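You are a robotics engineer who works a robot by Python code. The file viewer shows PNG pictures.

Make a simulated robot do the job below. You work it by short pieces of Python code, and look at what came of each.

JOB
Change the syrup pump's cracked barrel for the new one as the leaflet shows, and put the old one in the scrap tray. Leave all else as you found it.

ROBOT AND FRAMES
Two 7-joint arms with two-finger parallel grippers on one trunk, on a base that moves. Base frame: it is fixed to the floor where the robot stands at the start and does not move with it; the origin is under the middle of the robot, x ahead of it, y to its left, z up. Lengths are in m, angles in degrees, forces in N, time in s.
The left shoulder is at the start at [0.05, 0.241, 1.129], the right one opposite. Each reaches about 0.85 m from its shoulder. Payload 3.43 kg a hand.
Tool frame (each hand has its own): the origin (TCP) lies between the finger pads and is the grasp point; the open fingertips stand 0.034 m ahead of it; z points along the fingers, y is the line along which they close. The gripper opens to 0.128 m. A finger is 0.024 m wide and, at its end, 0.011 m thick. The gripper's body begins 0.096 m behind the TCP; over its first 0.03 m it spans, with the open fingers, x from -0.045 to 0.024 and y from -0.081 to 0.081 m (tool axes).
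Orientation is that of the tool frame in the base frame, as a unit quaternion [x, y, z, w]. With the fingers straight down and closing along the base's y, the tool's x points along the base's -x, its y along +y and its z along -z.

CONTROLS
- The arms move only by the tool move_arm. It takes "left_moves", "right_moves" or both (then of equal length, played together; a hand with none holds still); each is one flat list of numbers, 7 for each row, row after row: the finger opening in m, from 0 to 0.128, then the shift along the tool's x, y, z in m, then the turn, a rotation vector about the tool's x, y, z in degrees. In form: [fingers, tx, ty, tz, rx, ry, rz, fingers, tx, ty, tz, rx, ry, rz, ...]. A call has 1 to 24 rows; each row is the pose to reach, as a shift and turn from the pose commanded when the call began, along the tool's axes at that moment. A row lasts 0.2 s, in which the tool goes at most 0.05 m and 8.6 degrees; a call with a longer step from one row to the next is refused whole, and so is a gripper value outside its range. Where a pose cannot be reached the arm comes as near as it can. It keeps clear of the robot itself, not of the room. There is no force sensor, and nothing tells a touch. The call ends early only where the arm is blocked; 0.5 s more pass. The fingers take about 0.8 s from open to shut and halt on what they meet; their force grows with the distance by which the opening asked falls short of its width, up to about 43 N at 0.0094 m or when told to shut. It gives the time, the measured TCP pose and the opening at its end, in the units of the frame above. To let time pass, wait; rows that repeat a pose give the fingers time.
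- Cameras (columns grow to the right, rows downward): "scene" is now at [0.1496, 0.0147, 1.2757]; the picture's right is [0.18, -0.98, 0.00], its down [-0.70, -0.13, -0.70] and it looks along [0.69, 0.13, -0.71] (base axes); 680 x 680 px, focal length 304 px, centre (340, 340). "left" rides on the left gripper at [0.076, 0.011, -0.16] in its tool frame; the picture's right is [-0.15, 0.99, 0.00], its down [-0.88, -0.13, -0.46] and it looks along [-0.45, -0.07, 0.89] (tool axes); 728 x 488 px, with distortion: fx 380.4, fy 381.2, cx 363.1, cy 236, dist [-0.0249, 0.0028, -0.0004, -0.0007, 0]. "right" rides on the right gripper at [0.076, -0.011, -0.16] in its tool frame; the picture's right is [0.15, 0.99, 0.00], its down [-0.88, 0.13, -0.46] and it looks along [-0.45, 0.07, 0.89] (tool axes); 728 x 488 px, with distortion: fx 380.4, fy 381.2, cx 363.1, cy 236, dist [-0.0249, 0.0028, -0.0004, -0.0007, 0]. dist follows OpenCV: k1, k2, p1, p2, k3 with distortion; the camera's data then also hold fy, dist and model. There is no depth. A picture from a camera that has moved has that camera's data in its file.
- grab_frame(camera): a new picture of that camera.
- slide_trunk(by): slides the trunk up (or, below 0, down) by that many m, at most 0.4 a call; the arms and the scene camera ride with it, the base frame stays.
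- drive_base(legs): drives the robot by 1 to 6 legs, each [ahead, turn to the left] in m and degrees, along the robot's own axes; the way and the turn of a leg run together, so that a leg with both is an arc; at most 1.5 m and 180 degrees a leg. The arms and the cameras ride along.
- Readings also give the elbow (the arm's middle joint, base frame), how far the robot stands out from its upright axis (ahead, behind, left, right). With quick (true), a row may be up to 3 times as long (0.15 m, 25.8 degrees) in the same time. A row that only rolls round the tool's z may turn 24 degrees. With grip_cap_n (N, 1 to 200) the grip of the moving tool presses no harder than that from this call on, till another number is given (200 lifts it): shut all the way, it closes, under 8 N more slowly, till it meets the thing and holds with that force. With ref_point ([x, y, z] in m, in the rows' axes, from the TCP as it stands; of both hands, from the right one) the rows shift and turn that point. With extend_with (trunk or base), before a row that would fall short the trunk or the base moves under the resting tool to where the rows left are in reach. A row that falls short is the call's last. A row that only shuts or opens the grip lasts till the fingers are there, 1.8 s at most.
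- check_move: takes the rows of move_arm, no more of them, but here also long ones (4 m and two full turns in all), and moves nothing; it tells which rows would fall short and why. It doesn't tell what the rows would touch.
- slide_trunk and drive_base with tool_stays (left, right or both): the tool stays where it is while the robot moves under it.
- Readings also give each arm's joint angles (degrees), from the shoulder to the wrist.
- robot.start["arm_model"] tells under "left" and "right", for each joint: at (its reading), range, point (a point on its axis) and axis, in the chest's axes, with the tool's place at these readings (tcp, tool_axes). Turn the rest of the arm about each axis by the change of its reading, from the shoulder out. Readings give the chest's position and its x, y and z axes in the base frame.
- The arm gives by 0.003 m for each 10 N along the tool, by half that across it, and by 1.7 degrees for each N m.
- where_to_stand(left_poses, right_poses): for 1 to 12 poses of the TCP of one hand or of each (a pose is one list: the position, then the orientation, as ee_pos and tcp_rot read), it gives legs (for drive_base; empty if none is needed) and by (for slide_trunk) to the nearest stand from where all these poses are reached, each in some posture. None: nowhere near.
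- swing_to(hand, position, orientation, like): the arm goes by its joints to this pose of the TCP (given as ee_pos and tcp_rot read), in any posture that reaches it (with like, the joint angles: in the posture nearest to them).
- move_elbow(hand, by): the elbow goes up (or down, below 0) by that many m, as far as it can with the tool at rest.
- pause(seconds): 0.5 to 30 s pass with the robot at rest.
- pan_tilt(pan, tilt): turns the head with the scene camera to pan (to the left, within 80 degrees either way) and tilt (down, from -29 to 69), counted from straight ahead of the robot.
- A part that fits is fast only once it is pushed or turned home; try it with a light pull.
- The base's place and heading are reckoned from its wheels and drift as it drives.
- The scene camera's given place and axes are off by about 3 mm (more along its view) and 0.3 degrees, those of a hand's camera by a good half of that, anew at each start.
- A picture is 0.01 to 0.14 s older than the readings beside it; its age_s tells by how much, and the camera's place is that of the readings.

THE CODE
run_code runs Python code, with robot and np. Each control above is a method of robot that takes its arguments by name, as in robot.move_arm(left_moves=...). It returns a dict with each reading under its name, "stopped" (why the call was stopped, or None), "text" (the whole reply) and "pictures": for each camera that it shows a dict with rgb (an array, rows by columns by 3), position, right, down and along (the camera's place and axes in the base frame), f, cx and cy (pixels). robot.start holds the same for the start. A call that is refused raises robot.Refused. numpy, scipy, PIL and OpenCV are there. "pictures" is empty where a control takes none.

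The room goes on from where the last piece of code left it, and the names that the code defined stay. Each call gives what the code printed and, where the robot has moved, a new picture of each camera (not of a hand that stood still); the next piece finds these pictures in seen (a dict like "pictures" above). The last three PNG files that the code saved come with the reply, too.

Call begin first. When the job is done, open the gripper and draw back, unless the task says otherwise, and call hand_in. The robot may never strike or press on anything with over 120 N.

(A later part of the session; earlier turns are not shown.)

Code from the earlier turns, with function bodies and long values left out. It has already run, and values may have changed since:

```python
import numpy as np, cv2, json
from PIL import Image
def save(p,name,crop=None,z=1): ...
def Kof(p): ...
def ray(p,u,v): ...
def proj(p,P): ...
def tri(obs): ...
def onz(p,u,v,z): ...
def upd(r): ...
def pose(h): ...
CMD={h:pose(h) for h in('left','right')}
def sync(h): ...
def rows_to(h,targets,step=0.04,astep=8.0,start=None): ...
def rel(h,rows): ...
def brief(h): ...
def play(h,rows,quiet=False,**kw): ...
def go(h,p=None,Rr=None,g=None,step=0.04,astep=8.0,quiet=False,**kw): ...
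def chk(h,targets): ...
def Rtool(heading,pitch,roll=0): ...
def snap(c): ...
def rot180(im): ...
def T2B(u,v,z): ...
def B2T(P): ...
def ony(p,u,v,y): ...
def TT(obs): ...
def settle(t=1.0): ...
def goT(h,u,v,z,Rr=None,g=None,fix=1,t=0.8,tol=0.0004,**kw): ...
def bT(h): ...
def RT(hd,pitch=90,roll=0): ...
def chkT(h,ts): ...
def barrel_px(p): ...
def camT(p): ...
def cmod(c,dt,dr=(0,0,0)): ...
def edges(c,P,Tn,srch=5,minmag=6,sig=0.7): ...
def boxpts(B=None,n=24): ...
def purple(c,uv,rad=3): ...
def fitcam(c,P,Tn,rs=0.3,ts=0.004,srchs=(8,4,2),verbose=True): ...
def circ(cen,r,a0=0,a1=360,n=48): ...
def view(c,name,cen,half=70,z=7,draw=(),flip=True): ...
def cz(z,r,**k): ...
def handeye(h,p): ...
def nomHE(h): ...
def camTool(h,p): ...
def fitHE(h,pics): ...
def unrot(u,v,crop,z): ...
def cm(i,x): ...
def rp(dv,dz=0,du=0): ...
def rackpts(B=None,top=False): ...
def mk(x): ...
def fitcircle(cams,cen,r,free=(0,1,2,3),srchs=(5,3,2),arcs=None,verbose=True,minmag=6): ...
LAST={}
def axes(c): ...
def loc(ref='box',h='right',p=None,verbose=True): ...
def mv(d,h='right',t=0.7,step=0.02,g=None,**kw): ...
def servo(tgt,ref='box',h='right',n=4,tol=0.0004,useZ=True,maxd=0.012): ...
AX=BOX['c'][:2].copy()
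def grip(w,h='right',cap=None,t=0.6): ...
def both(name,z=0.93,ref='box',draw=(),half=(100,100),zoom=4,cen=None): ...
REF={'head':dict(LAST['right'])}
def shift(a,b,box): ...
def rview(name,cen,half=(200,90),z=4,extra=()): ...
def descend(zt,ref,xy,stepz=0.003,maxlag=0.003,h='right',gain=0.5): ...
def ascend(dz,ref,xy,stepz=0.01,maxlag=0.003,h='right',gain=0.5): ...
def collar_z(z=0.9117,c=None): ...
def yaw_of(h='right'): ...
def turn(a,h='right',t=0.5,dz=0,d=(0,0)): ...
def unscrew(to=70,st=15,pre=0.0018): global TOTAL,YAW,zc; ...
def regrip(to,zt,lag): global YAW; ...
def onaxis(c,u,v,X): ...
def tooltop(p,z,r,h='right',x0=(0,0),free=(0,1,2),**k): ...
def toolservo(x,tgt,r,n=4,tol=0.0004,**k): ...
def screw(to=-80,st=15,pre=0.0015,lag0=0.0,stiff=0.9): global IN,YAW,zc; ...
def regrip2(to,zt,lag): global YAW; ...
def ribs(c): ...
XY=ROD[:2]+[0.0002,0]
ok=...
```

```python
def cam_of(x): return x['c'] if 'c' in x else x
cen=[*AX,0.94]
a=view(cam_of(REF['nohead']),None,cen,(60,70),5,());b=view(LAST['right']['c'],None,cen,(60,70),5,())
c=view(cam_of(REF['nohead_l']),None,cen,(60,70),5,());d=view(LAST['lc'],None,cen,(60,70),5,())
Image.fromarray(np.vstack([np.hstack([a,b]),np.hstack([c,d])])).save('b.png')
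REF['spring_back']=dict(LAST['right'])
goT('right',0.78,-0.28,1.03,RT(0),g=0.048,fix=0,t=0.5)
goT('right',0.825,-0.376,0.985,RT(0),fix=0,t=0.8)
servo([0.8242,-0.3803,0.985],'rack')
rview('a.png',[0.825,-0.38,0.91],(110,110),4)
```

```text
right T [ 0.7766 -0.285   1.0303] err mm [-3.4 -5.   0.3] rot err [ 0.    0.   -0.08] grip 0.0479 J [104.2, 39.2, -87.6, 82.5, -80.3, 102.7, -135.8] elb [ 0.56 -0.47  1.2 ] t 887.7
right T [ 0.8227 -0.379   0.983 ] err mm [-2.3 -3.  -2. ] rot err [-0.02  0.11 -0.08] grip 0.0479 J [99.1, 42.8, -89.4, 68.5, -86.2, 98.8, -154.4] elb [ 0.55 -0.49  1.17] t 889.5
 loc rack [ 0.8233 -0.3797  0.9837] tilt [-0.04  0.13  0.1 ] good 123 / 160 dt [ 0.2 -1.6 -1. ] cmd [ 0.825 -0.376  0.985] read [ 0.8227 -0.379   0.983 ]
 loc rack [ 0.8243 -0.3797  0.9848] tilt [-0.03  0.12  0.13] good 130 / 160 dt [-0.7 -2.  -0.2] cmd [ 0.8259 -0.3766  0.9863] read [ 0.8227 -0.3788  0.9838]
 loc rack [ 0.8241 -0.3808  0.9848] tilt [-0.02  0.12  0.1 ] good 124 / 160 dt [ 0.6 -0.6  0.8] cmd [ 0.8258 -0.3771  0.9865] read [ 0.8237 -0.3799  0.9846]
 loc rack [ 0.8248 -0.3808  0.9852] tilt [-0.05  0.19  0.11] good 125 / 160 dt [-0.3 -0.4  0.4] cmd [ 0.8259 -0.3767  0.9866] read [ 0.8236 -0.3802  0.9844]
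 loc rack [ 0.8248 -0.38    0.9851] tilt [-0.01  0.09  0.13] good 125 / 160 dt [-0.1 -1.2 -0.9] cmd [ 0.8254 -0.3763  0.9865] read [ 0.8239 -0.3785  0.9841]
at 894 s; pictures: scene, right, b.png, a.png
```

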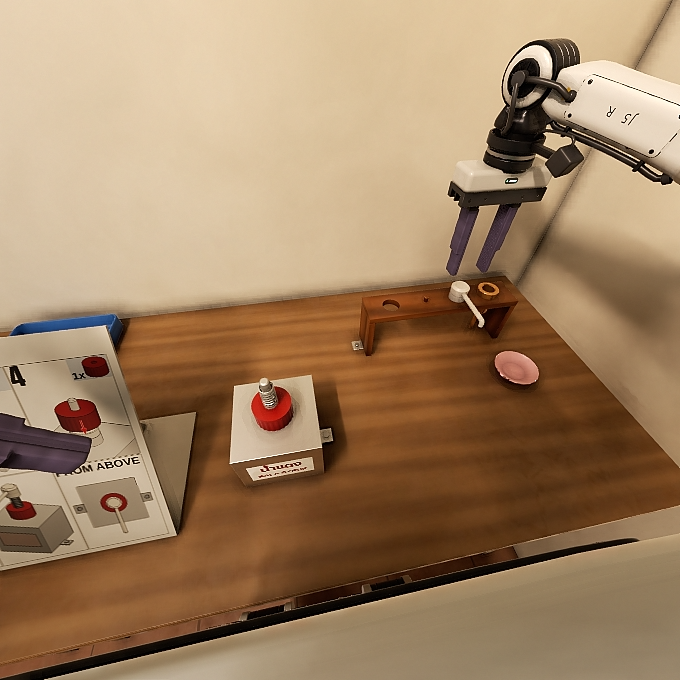

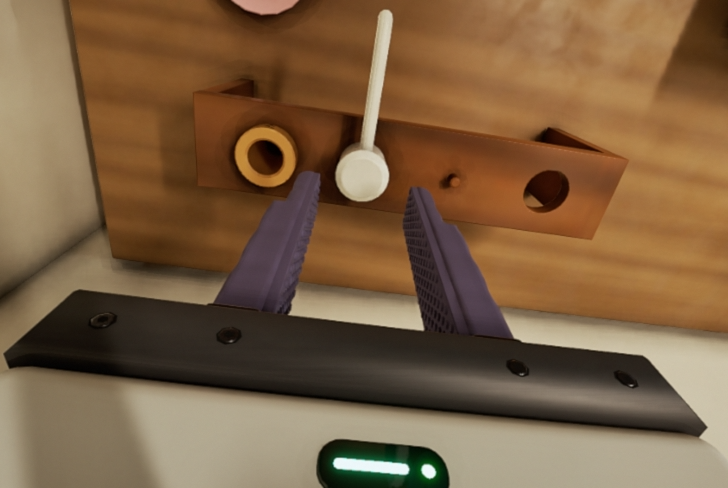

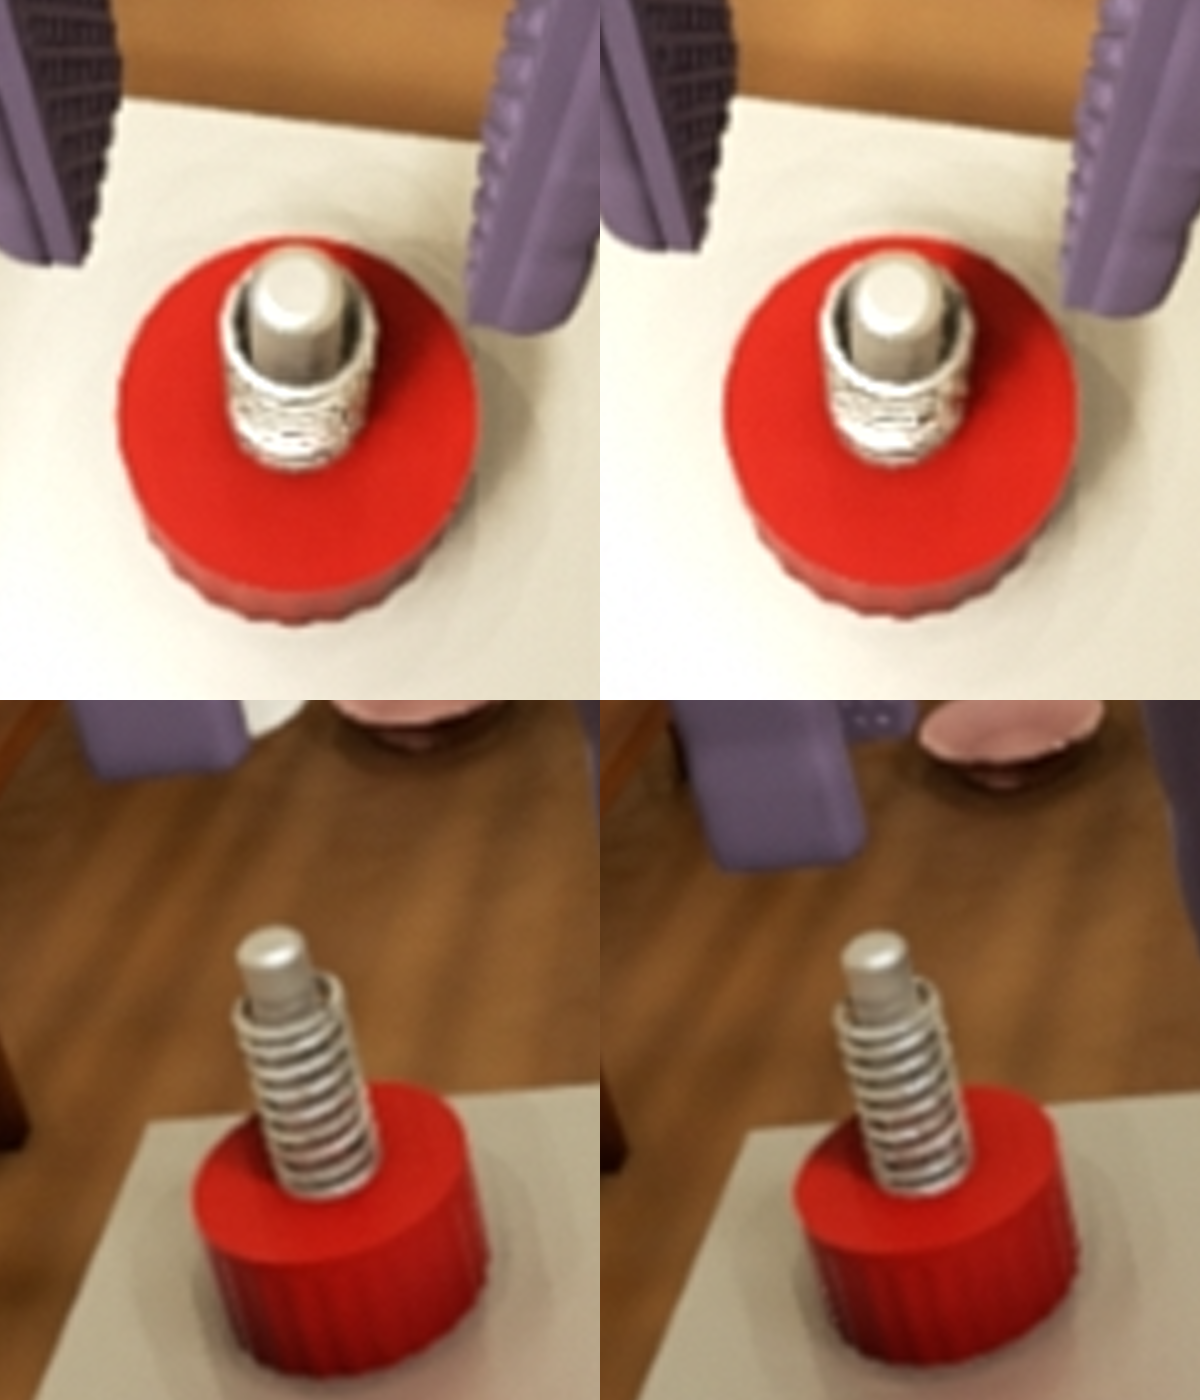

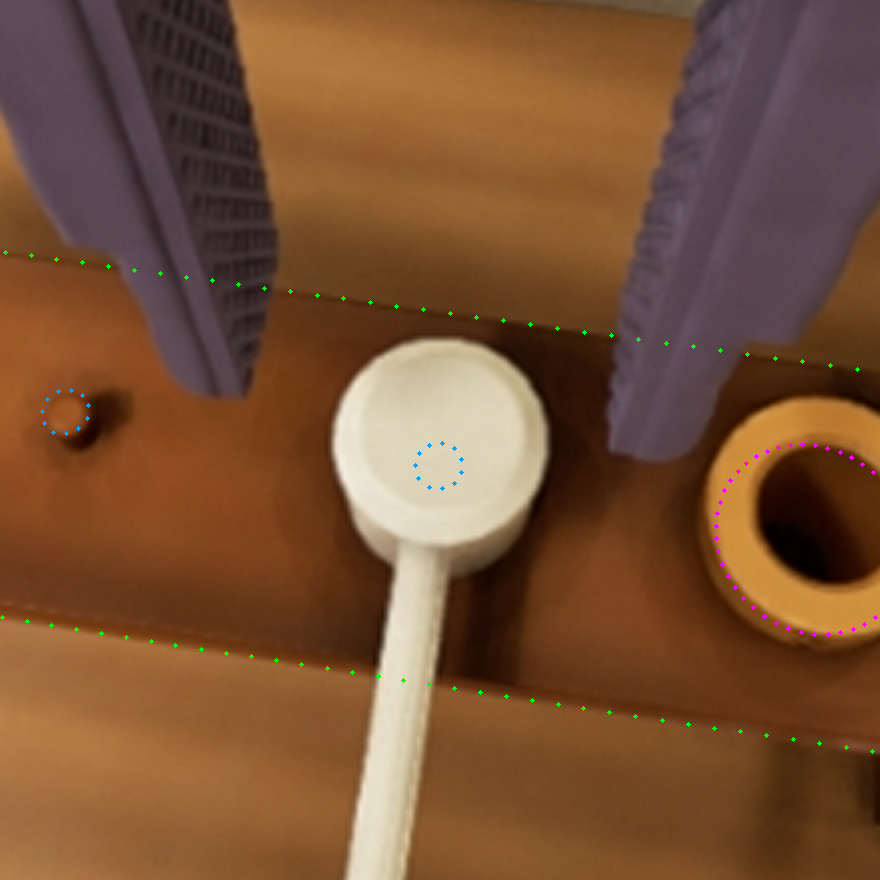

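```python
HP=np.array([0.8242,-0.3803])
ok=descend(0.935,'rack',HP,stepz=0.017,maxlag=0.004)
servo([0.8242,-0.3803,0.9238],'rack',maxd=0.02)
grip(0.0,cap=38,t=0.8)
loc('rack')
a=view(REF['head']['c'],None,(363,190),(110,130),4);b=view(LAST['right']['c'],None,(363,190),(110,130),4)
Image.fromarray(np.hstack([a,b])).save('a.png')
```

```text
loc rack [ 0.8247 -0.3809  0.9668] tilt [-0.09  0.17  0.09] good 123 / 160 dt [ 0.3 -1.   0.2] cmd [ 0.8251 -0.3764  0.9695] read [ 0.8239 -0.3807  0.9659]
   lag mm -1.3
 loc rack [ 0.8243 -0.3824  0.9501] tilt [-0.01  0.13  0.12] good 132 / 160 dt [-0.6 -1.6  0. ] cmd [ 0.8249 -0.3761  0.9525] read [ 0.8225 -0.381   0.949 ]
   lag mm -1.0
 loc rack [ 0.8237 -0.3805  0.9345] tilt [0.01 0.1  0.17] good 131 / 160 dt [-0.8 -0.8  1. ] cmd [ 0.8248 -0.3751  0.9363] read [ 0.8231 -0.3791  0.9333]
   lag mm -0.5
 loc rack [ 0.8237 -0.3805  0.9345] tilt [-0.01  0.1   0.16] good 132 / 160 dt [-0.8 -0.7  1. ] cmd [ 0.8248 -0.3751  0.9363] read [ 0.8231 -0.3791  0.9333]
 loc rack [ 0.8255 -0.3806  0.9241] tilt [-0.07  0.18  0.12] good 128 / 160 dt [ 0.8 -1.  -0.4] cmd [ 0.8253 -0.3749  0.9256] read [ 0.8257 -0.3815  0.9217]
 loc rack [ 0.8247 -0.3797  0.924 ] tilt [-0.    0.15  0.15] good 128 / 160 dt [-0.4 -2.2  0.5] cmd [ 0.8243 -0.3746  0.9254] read [ 0.8235 -0.3791  0.9235]
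 loc rack [ 0.8244 -0.3805  0.9242] tilt [-0.07  0.1   0.1 ] good 121 / 160 dt [ 0.3 -2.9  0.2] cmd [ 0.8239 -0.3751  0.9252] read [ 0.8235 -0.3791  0.9234]
 grip 0.0319
 loc rack [ 0.8244 -0.3805  0.9241] tilt [-0.09  0.11  0.1 ] good 122 / 160 dt [ 0.3 -2.8  0.2] cmd [ 0.8239 -0.3751  0.9252] read [ 0.8235 -0.3791  0.9233]
at 904 s; pictures: scene, right, a.png
```

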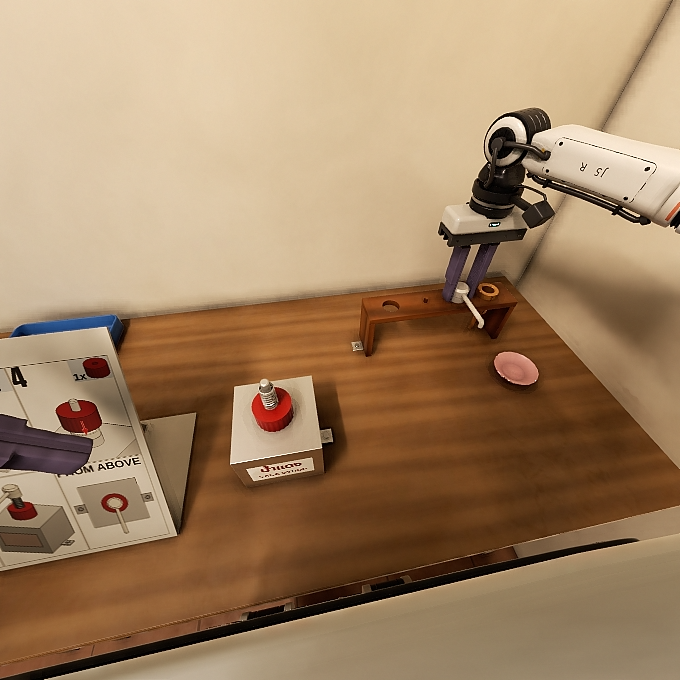

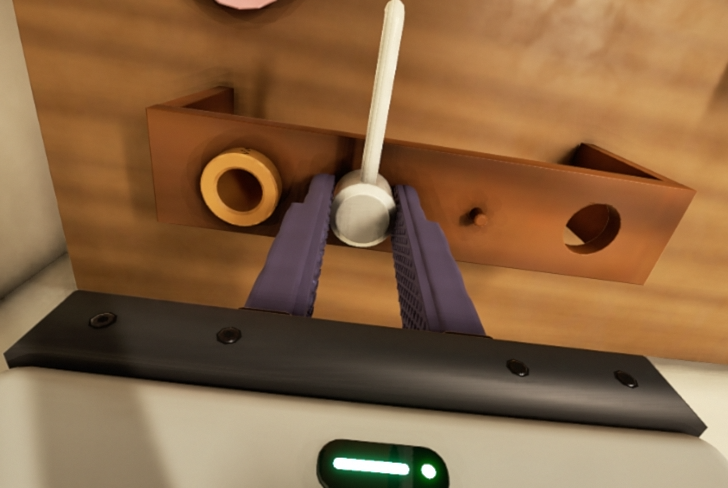

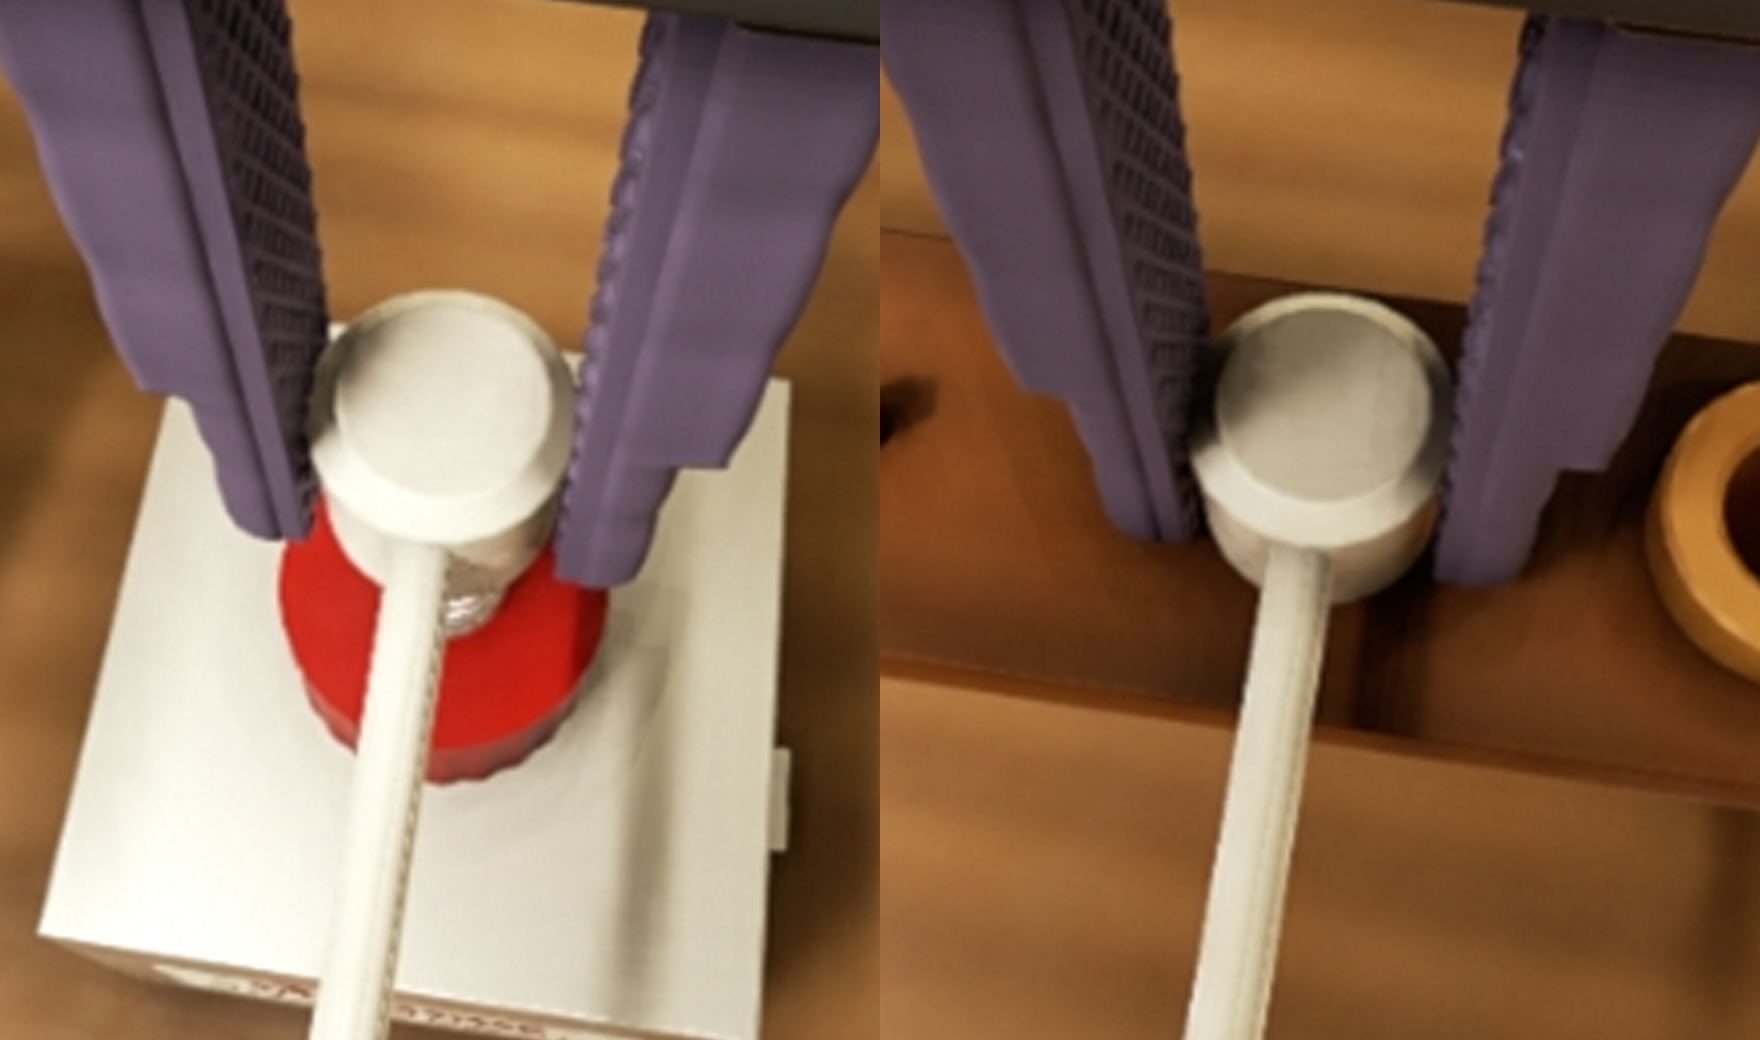

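```python
REF['head_regrip']=dict(LAST['right'])
ok=ascend(0.024,'rack',HP,stepz=0.008,maxlag=0.003)
if ok:
    mv([0,0,0.06],t=0.5)
    goT('right',0.78,-0.28,1.04,RT(0),fix=0,t=0.5)
    goT('right',0.6352,-0.0100,1.035,RT(0),fix=0,t=0.8)
    servo([0.6340,-0.0124,1.012],'box',maxd=0.03)
    REF['head_over']=dict(LAST['right'])
    a=view(REF['head']['c'],None,(363,150),(110,150),3);b=view(LAST['right']['c'],None,(363,150),(110,150),3)
    Image.fromarray(np.hstack([a,b])).save('b.png')
    both('a.png',z=0.96,half=(110,130),zoom=3)
```

```text
loc rack [ 0.8246 -0.3797  0.9312] tilt [-0.04  0.09  0.11] good 126 / 160 dt [-0.2 -2.1  1.4] cmd [ 0.8238 -0.3751  0.9332] read [ 0.8239 -0.3799  0.9308]
   lag mm 0.9
 loc rack [ 0.8245 -0.3809  0.9399] tilt [0.03 0.15 0.13] good 124 / 160 dt [-0.2 -1.7  0.3] cmd [ 0.8236 -0.3753  0.9412] read [ 0.823  -0.3803  0.9387]
   lag mm 0.2
 loc rack [ 0.8243 -0.38    0.949 ] tilt [-0.09  0.1   0.09] good 120 / 160 dt [ 1.6 -0.9  0.4] cmd [ 0.8235 -0.375   0.9492] read [ 0.8246 -0.3793  0.9485]
   lag mm -0.9
right T [ 0.7812 -0.2841  1.0348] err mm [ 1.2 -4.1 -5.2] rot err [-0.02  0.11 -0.08] grip 0.0319 J [104.4, 38.4, -87.6, 80.8, -80.3, 102.9, -136.6] elb [ 0.56 -0.47  1.2 ] t 910.7
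right T [ 0.6328 -0.0127  1.0335] err mm [-2.4 -2.7 -1.5] rot err [-0.02  0.11 -0.08] grip 0.0319 J [108.4, 6.7, -85.0, 93.4, -71.2, 95.7, -91.9] elb [ 0.61 -0.31  1.23] t 913.5
 loc box [ 0.633  -0.0107  1.0372] tilt [-0.    0.18  0.12] good 66 / 96 dt [-1.3  1.7  2.2] cmd [ 0.6352 -0.01    1.035 ] read [ 0.6328 -0.0127  1.0335]
 loc box [ 0.6365 -0.0126  1.0097] tilt [0.07 0.11 0.09] good 65 / 96 dt [-0.3 -0.7  2.6] cmd [ 0.6362 -0.0117  1.0098] read [ 0.6363 -0.0149  1.0067]
 loc box [ 0.6351 -0.0134  1.0113] tilt [0.1  0.18 0.13] good 66 / 96 dt [-0.8  1.9  2.2] cmd [ 0.6342 -0.0116  1.0116] read [ 0.6351 -0.0148  1.0092]
 loc box [ 0.6338 -0.0121  1.0126] tilt [0.08 0.14 0.12] good 66 / 96 dt [-0.3  0.8  1.7] cmd [ 0.6334 -0.0107  1.0122] read [ 0.6345 -0.0145  1.0092]
at 917 s; pictures: scene, right, b.png, a.png
```

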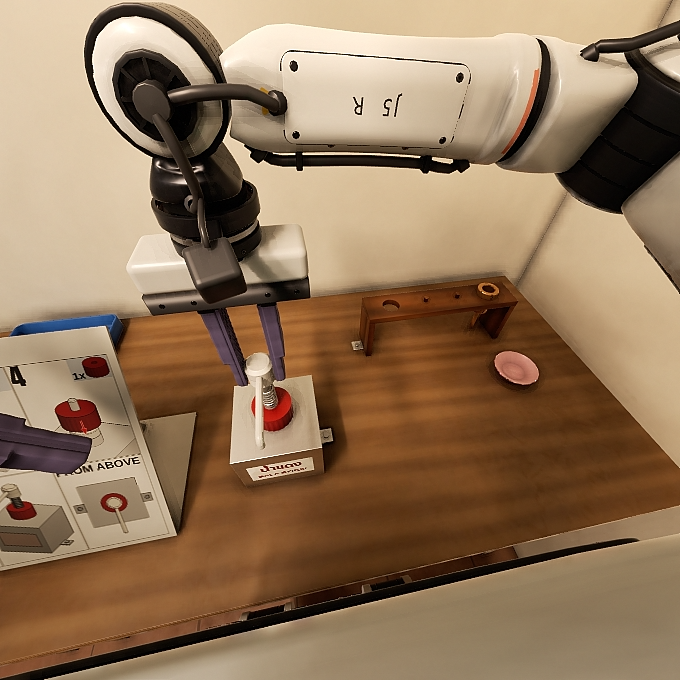

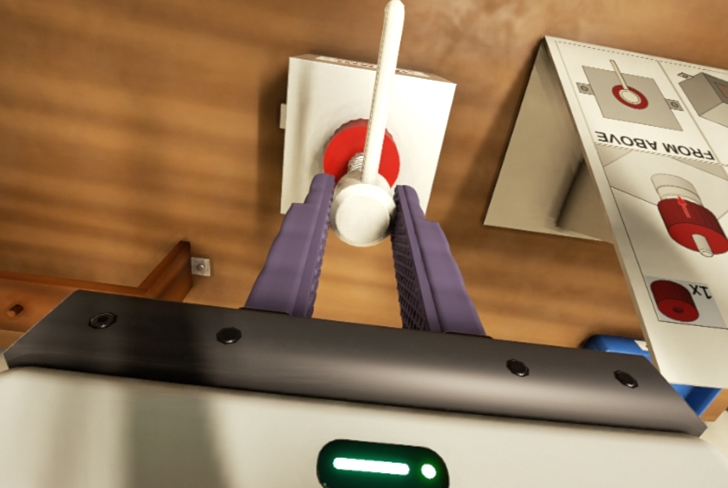

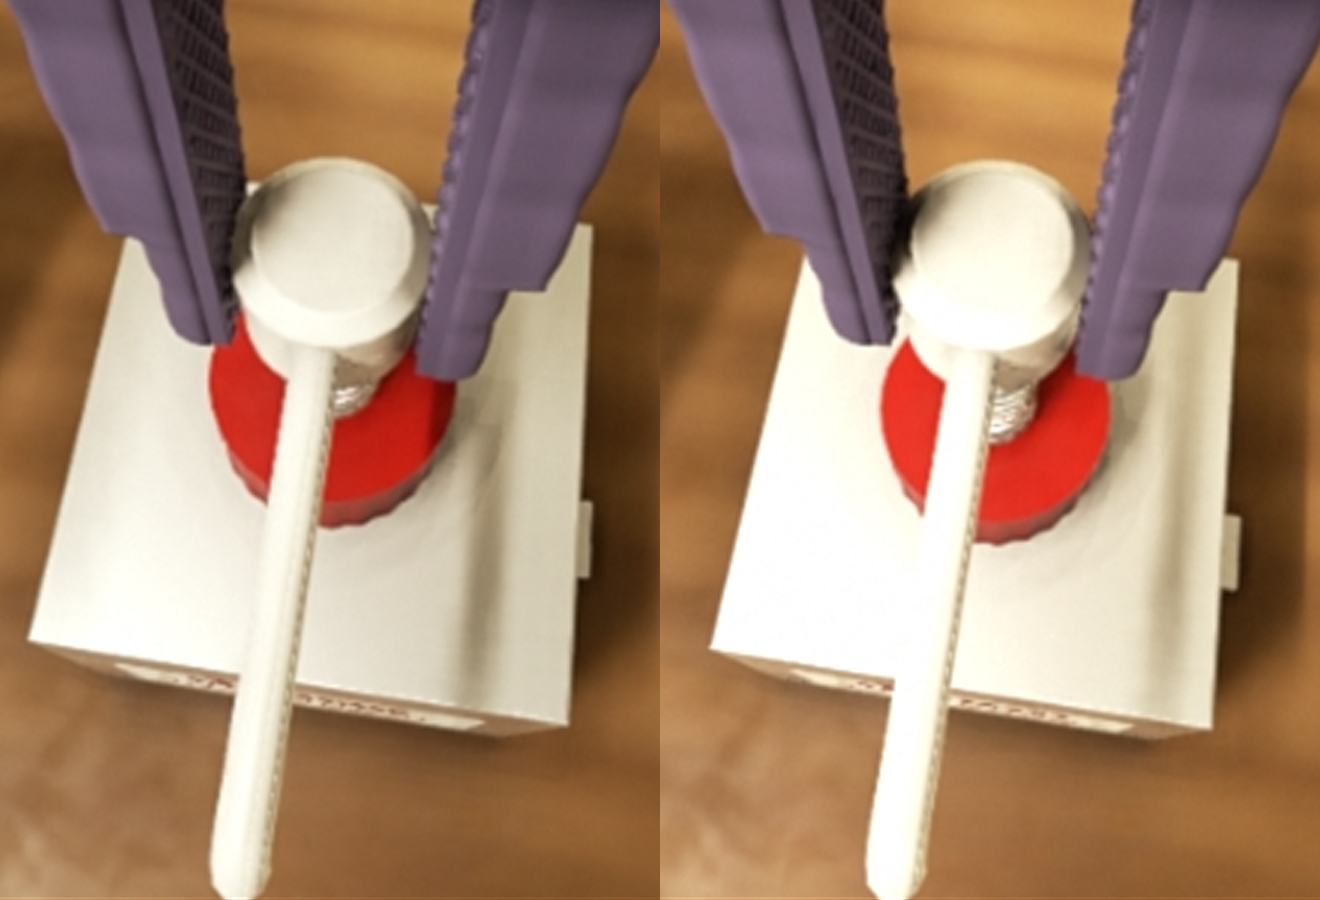

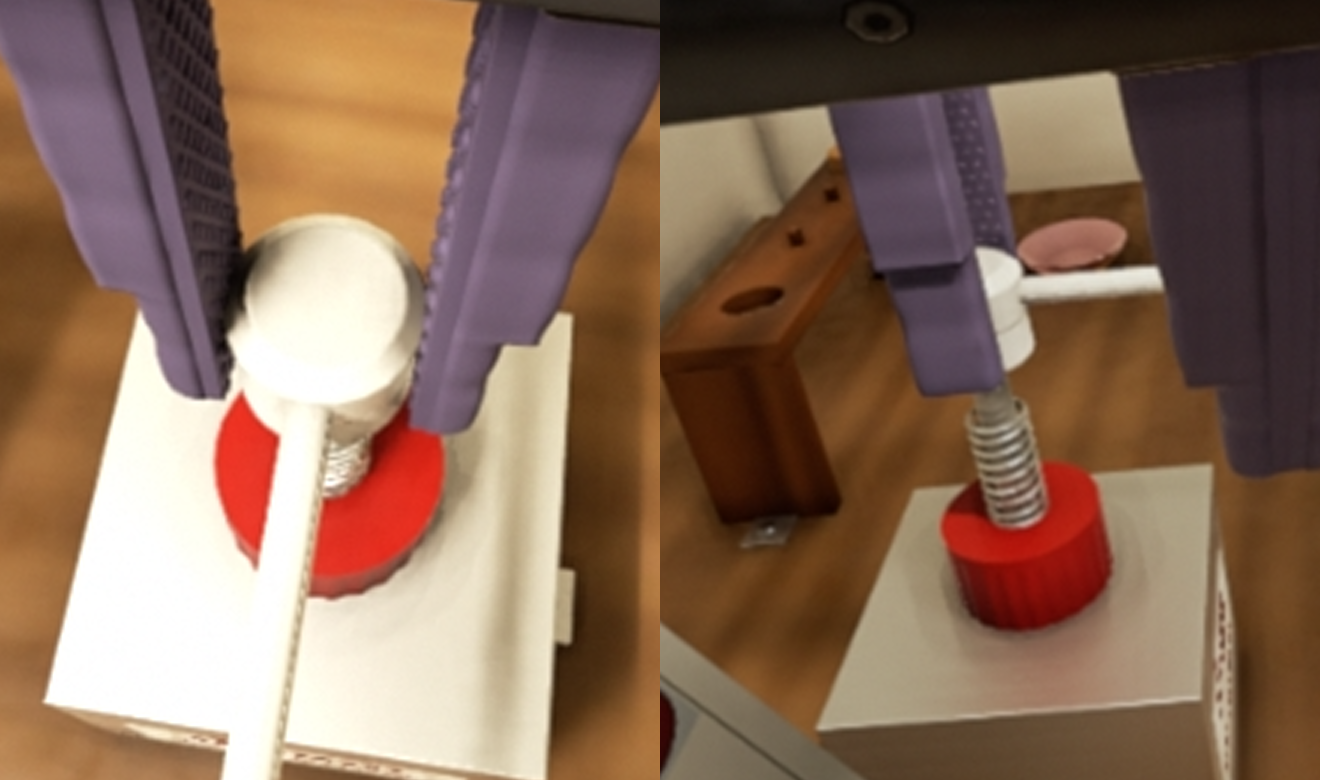

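```python
print(shift(REF['head']['c']['rgb'],LAST['right']['c']['rgb'],(335,185,392,247)))
for k in ['head','head_over']:
    x=tooltop(REF[k]['c'] if False else REF[k]['c'],0.012,0.0165) if False else None
HX=np.array([0.6341,-0.0123])
ok=descend(0.996,'box',HX,stepz=0.002,maxlag=0.003)
both('a.png',z=0.96,half=(110,130),zoom=3)
```

```text
(array([-0.17, -0.83]), 0.95)
 loc box [ 0.6339 -0.0121  1.0115] tilt [0.05 0.21 0.13] good 66 / 96 dt [0.5 0.2 3.4] cmd [ 0.6335 -0.0108  1.0102] read [ 0.6336 -0.0134  1.008 ]
   lag mm 0.9
 loc box [ 0.6337 -0.0129  1.0095] tilt [-0.01  0.22  0.11] good 65 / 96 dt [-1.3  2.   2.6] cmd [ 0.6336 -0.011   1.0082] read [ 0.6339 -0.0151  1.0068]
   lag mm 0.9
 loc box [ 0.6338 -0.0126  1.008 ] tilt [0.1  0.2  0.13] good 65 / 96 dt [-0.4  1.2  2.1] cmd [ 0.6338 -0.0107  1.0062] read [ 0.6332 -0.0145  1.0043]
   lag mm 1.3
 loc box [ 0.6338 -0.0126  1.0059] tilt [0.1  0.16 0.13] good 65 / 96 dt [-0.7  0.5  2.8] cmd [ 0.6339 -0.0105  1.0042] read [ 0.6345 -0.0149  1.0028]
   lag mm 1.3
 loc box [ 0.6353 -0.0112  1.0033] tilt [0.05 0.27 0.16] good 68 / 96 dt [-0.9  1.2  3. ] cmd [ 0.6341 -0.0103  1.0022] read [ 0.6356 -0.0129  1.0008]
   lag mm 0.7
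 loc box [ 0.634  -0.0122  1.0015] tilt [0.1  0.19 0.15] good 66 / 96 dt [-0.6  2.2  2.5] cmd [ 0.6335 -0.0109  1.0002] read [ 0.6339 -0.014   0.9984]
   lag mm 0.9
 loc box [ 0.6338 -0.0131  1.0003] tilt [0.09 0.23 0.14] good 69 / 96 dt [-0.8  1.4  3.7] cmd [ 0.6336 -0.011   0.9982] read [ 0.6337 -0.0142  0.9966]
   lag mm 1.6
 loc box [ 0.6336 -0.0132  0.9997] tilt [0.21 0.12 0.16] good 69 / 96 dt [-0.7  0.2  3.1] cmd [ 0.6337 -0.0106  0.9962] read [ 0.6336 -0.0151  0.996 ]
   lag mm 3.0
   HELD UP
at 927 s; pictures: scene, right, a.png
```

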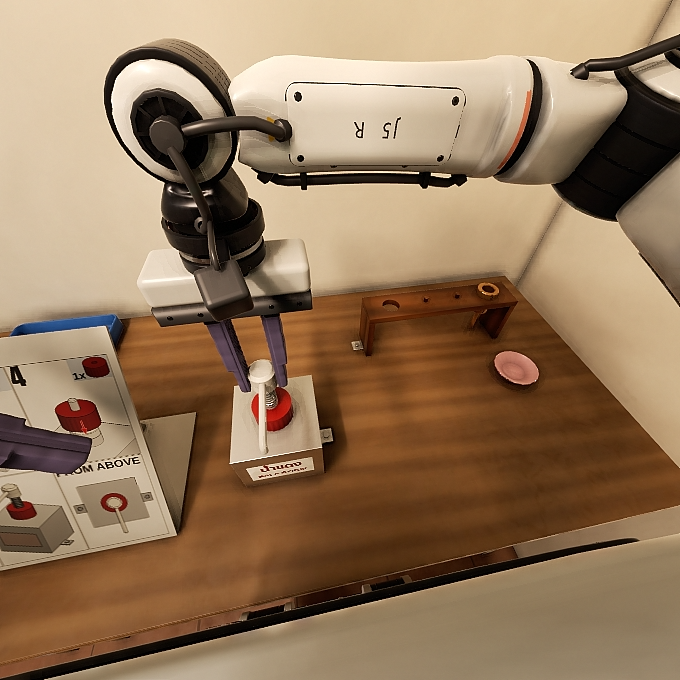

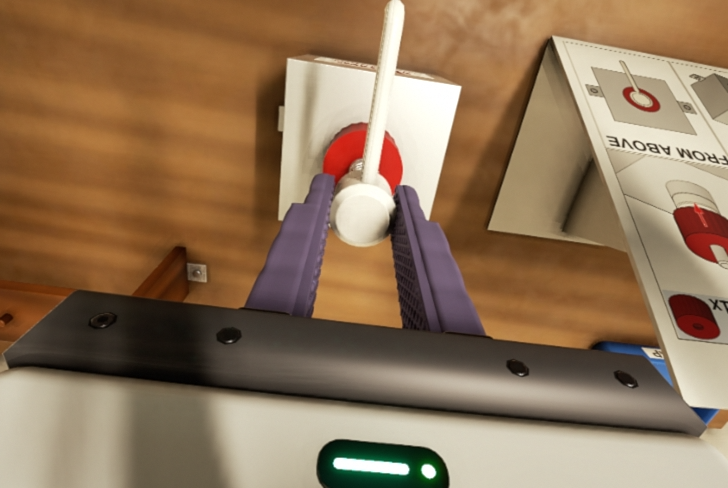

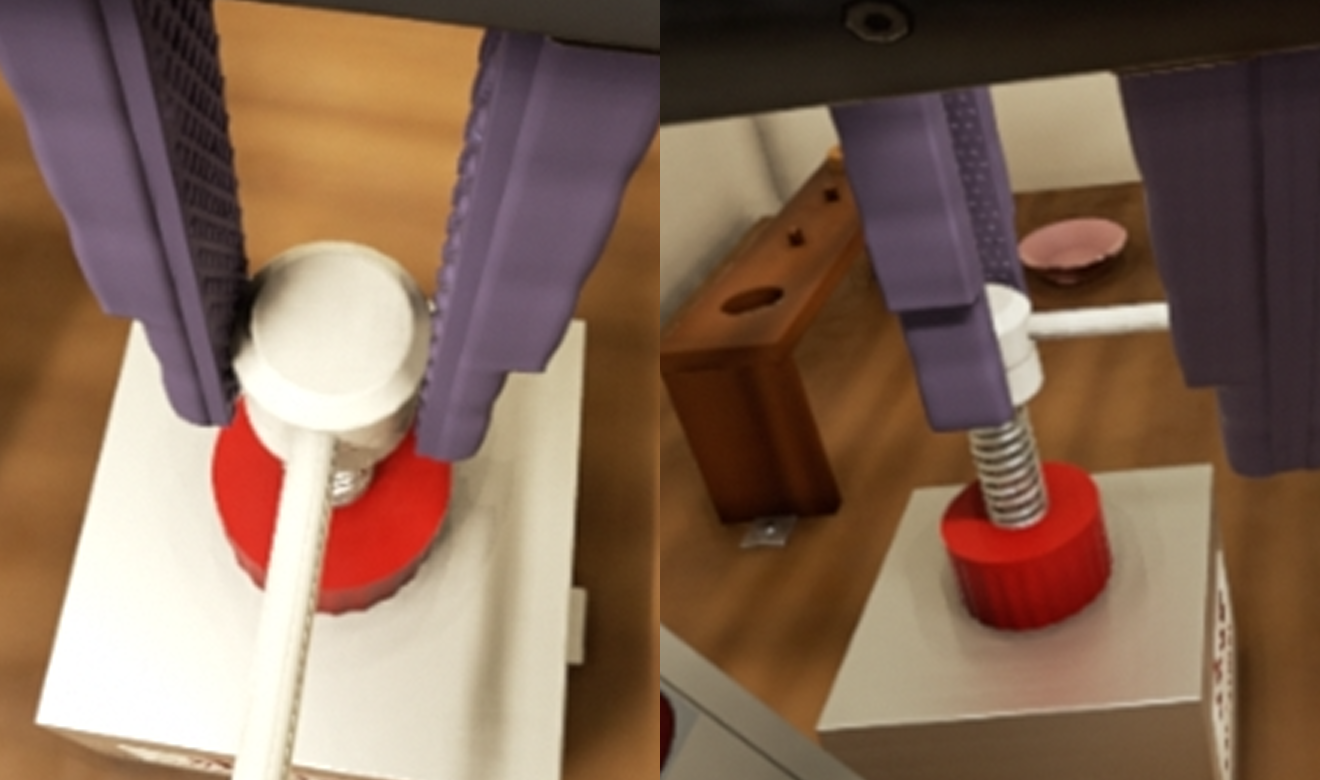

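```python
def inhand(): return shift(REF['head_over']['c']['rgb'],LAST['right']['c']['rgb'],(335,185,392,247))
for i in range(12):
    p=LAST['right']['pos']
    d=(HX-p[:2])*0.3
    mv([*d,-0.0015]);p=loc('box')
    lag=p[2]-B2T(CMD['right'][0])[2]-0.0012
    print('   lag',round(lag*1000,1),inhand())
    if lag>0.0062 or p[2]<0.9905: break
both('a.png',z=0.96,half=(110,130),zoom=3)
```

```text
loc box [ 0.6338 -0.012   0.9976] tilt [0.1  0.15 0.15] good 65 / 96 dt [-0.8  0.8  3.1] cmd [ 0.6339 -0.0103  0.9947] read [ 0.634  -0.0135  0.9943]
   lag 1.7 (array([0.  , 0.17]), 0.98)
 loc box [ 0.6339 -0.0119  0.9972] tilt [0.1  0.11 0.15] good 66 / 96 dt [-0.7  1.   3.4] cmd [ 0.6339 -0.0104  0.9932] read [ 0.6341 -0.0134  0.9938]
   lag 2.8 (array([0.  , 0.17]), 0.98)
 loc box [ 0.6338 -0.012   0.9962] tilt [ 0.15 -0.    0.14] good 64 / 96 dt [-1.1  1.2  1.7] cmd [ 0.634  -0.0105  0.9917] read [ 0.6345 -0.0135  0.9935]
   lag 3.3 (array([0.  , 0.17]), 0.99)
 loc box [ 0.6339 -0.012   0.9957] tilt [ 0.19 -0.02  0.13] good 64 / 96 dt [-1.   1.2  1.7] cmd [ 0.6341 -0.0106  0.9902] read [ 0.6346 -0.0135  0.9931]
   lag 4.3 (array([0.  , 0.17]), 0.98)
 loc box [ 0.634  -0.0119  0.9948] tilt [ 0.16 -0.04  0.12] good 64 / 96 dt [-0.5  1.1  2.1] cmd [ 0.6341 -0.0107  0.9887] read [ 0.6337 -0.0125  0.9915]
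   lag 4.9 (array([0.  , 0.17]), 0.98)
 loc box [ 0.634  -0.0122  0.9927] tilt [0.22 0.04 0.12] good 66 / 96 dt [0.1 2.2 1.4] cmd [ 0.6342 -0.0108  0.9872] read [ 0.6335 -0.0149  0.99  ]
   lag 4.3 (array([0., 0.]), 0.97)
 loc box [ 0.6337 -0.0125  0.9914] tilt [ 0.29 -0.01  0.15] good 65 / 96 dt [-1.3  1.   3. ] cmd [ 0.6342 -0.0108  0.9857] read [ 0.6334 -0.014   0.9887]
   lag 4.5 (array([0., 0.]), 0.96)
 loc box [ 0.6335 -0.0123  0.9905] tilt [ 0.28 -0.08  0.14] good 67 / 96 dt [-0.7  1.3  2.1] cmd [ 0.6344 -0.0108  0.9842] read [ 0.6347 -0.0146  0.9877]
   lag 5.1 (array([0., 0.]), 0.96)
 loc box [ 0.6342 -0.0125  0.9904] tilt [0.35 0.02 0.16] good 65 / 96 dt [-1.5  1.2  2.3] cmd [ 0.6345 -0.0108  0.9827] read [ 0.6353 -0.0146  0.9876]
   lag 6.5 (array([0., 0.]), 0.96)
at 937 s; pictures: scene, right, a.png
```

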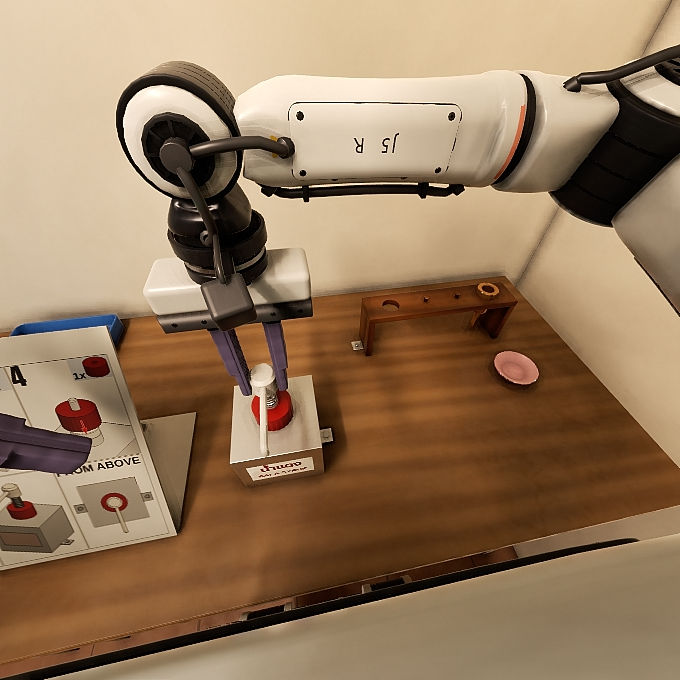

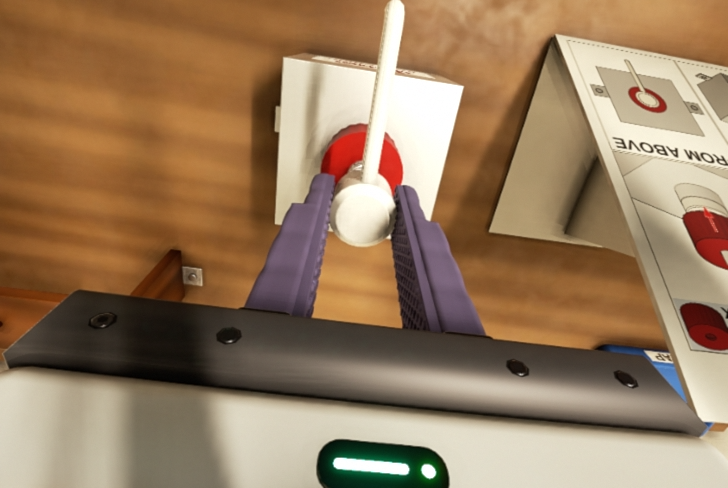

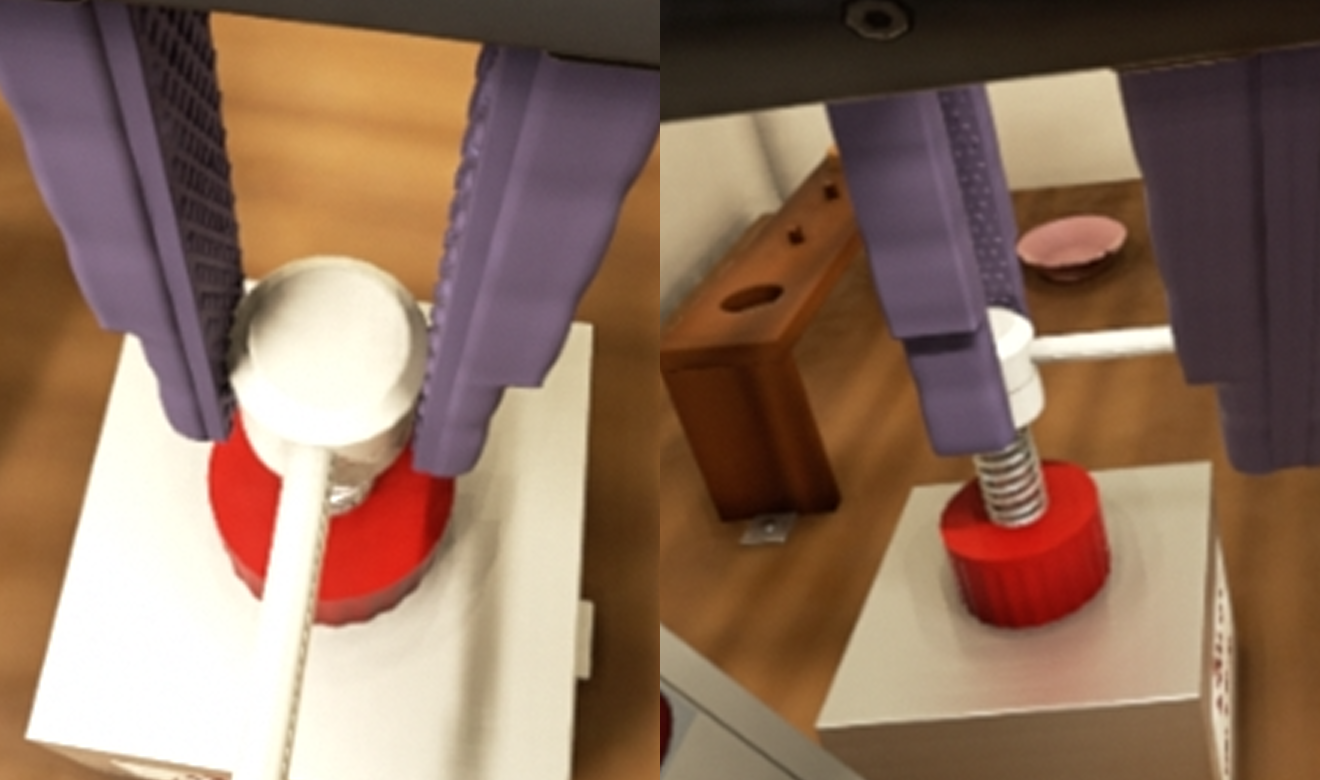

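```python
for i in range(2):
    mv([0,0,-0.0013]);p=loc('box')
    lag=p[2]-B2T(CMD['right'][0])[2]-0.0012
    print('   lag',round(lag*1000,1),inhand())
# relax
c=B2T(CMD['right'][0]);mv([0,0,0.9895-c[2]],step=0.004);p=loc('box');print(inhand())
both('a.png',z=0.96,half=(110,130),zoom=3)
ok=ascend(0.015,'box',HX,stepz=0.005,maxlag=0.003);print(inhand())
both('b.png',z=0.96,half=(110,130),zoom=3)
```

```text
loc box [ 0.6336 -0.0122  0.9904] tilt [ 0.37 -0.19  0.11] good 66 / 96 dt [-1.1  1.2  3.5] cmd [ 0.6345 -0.0108  0.9814] read [ 0.635  -0.0144  0.9875]
   lag 7.8 (array([0., 0.]), 0.96)
 loc box [ 0.6341 -0.0122  0.9902] tilt [ 0.4  -0.16  0.12] good 65 / 96 dt [-1.   1.2  3.3] cmd [ 0.6345 -0.0108  0.9801] read [ 0.6355 -0.0144  0.9875]
   lag 8.9 (array([0., 0.]), 0.96)
 loc box [ 0.635  -0.0132  0.9905] tilt [0.06 0.19 0.15] good 65 / 96 dt [-1.2  1.3  1.7] cmd [ 0.6345 -0.0108  0.9895] read [ 0.6356 -0.0144  0.9869]
(array([0.  , 0.17]), 0.97)
 loc box [ 0.6343 -0.013   0.9958] tilt [0.11 0.14 0.16] good 66 / 96 dt [-1.   1.1  3. ] cmd [ 0.6341 -0.0103  0.9945] read [ 0.635  -0.0155  0.9927]
   lag mm -0.3
 loc box [ 0.6327 -0.0128  1.0012] tilt [0.09 0.04 0.15] good 68 / 96 dt [-1.2  1.8  3.3] cmd [ 0.6339 -0.01    0.9995] read [ 0.6327 -0.014   0.9986]
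   lag mm -0.7
 loc box [ 0.6341 -0.0128  1.006 ] tilt [0.01 0.24 0.14] good 67 / 96 dt [-0.6  1.8  3.3] cmd [ 0.6346 -0.0097  1.0045] read [ 0.6347 -0.0152  1.0036]
   lag mm -0.5
(array([0.  , 0.17]), 0.99)
at 945 s; pictures: scene, right, a.png, b.png
```

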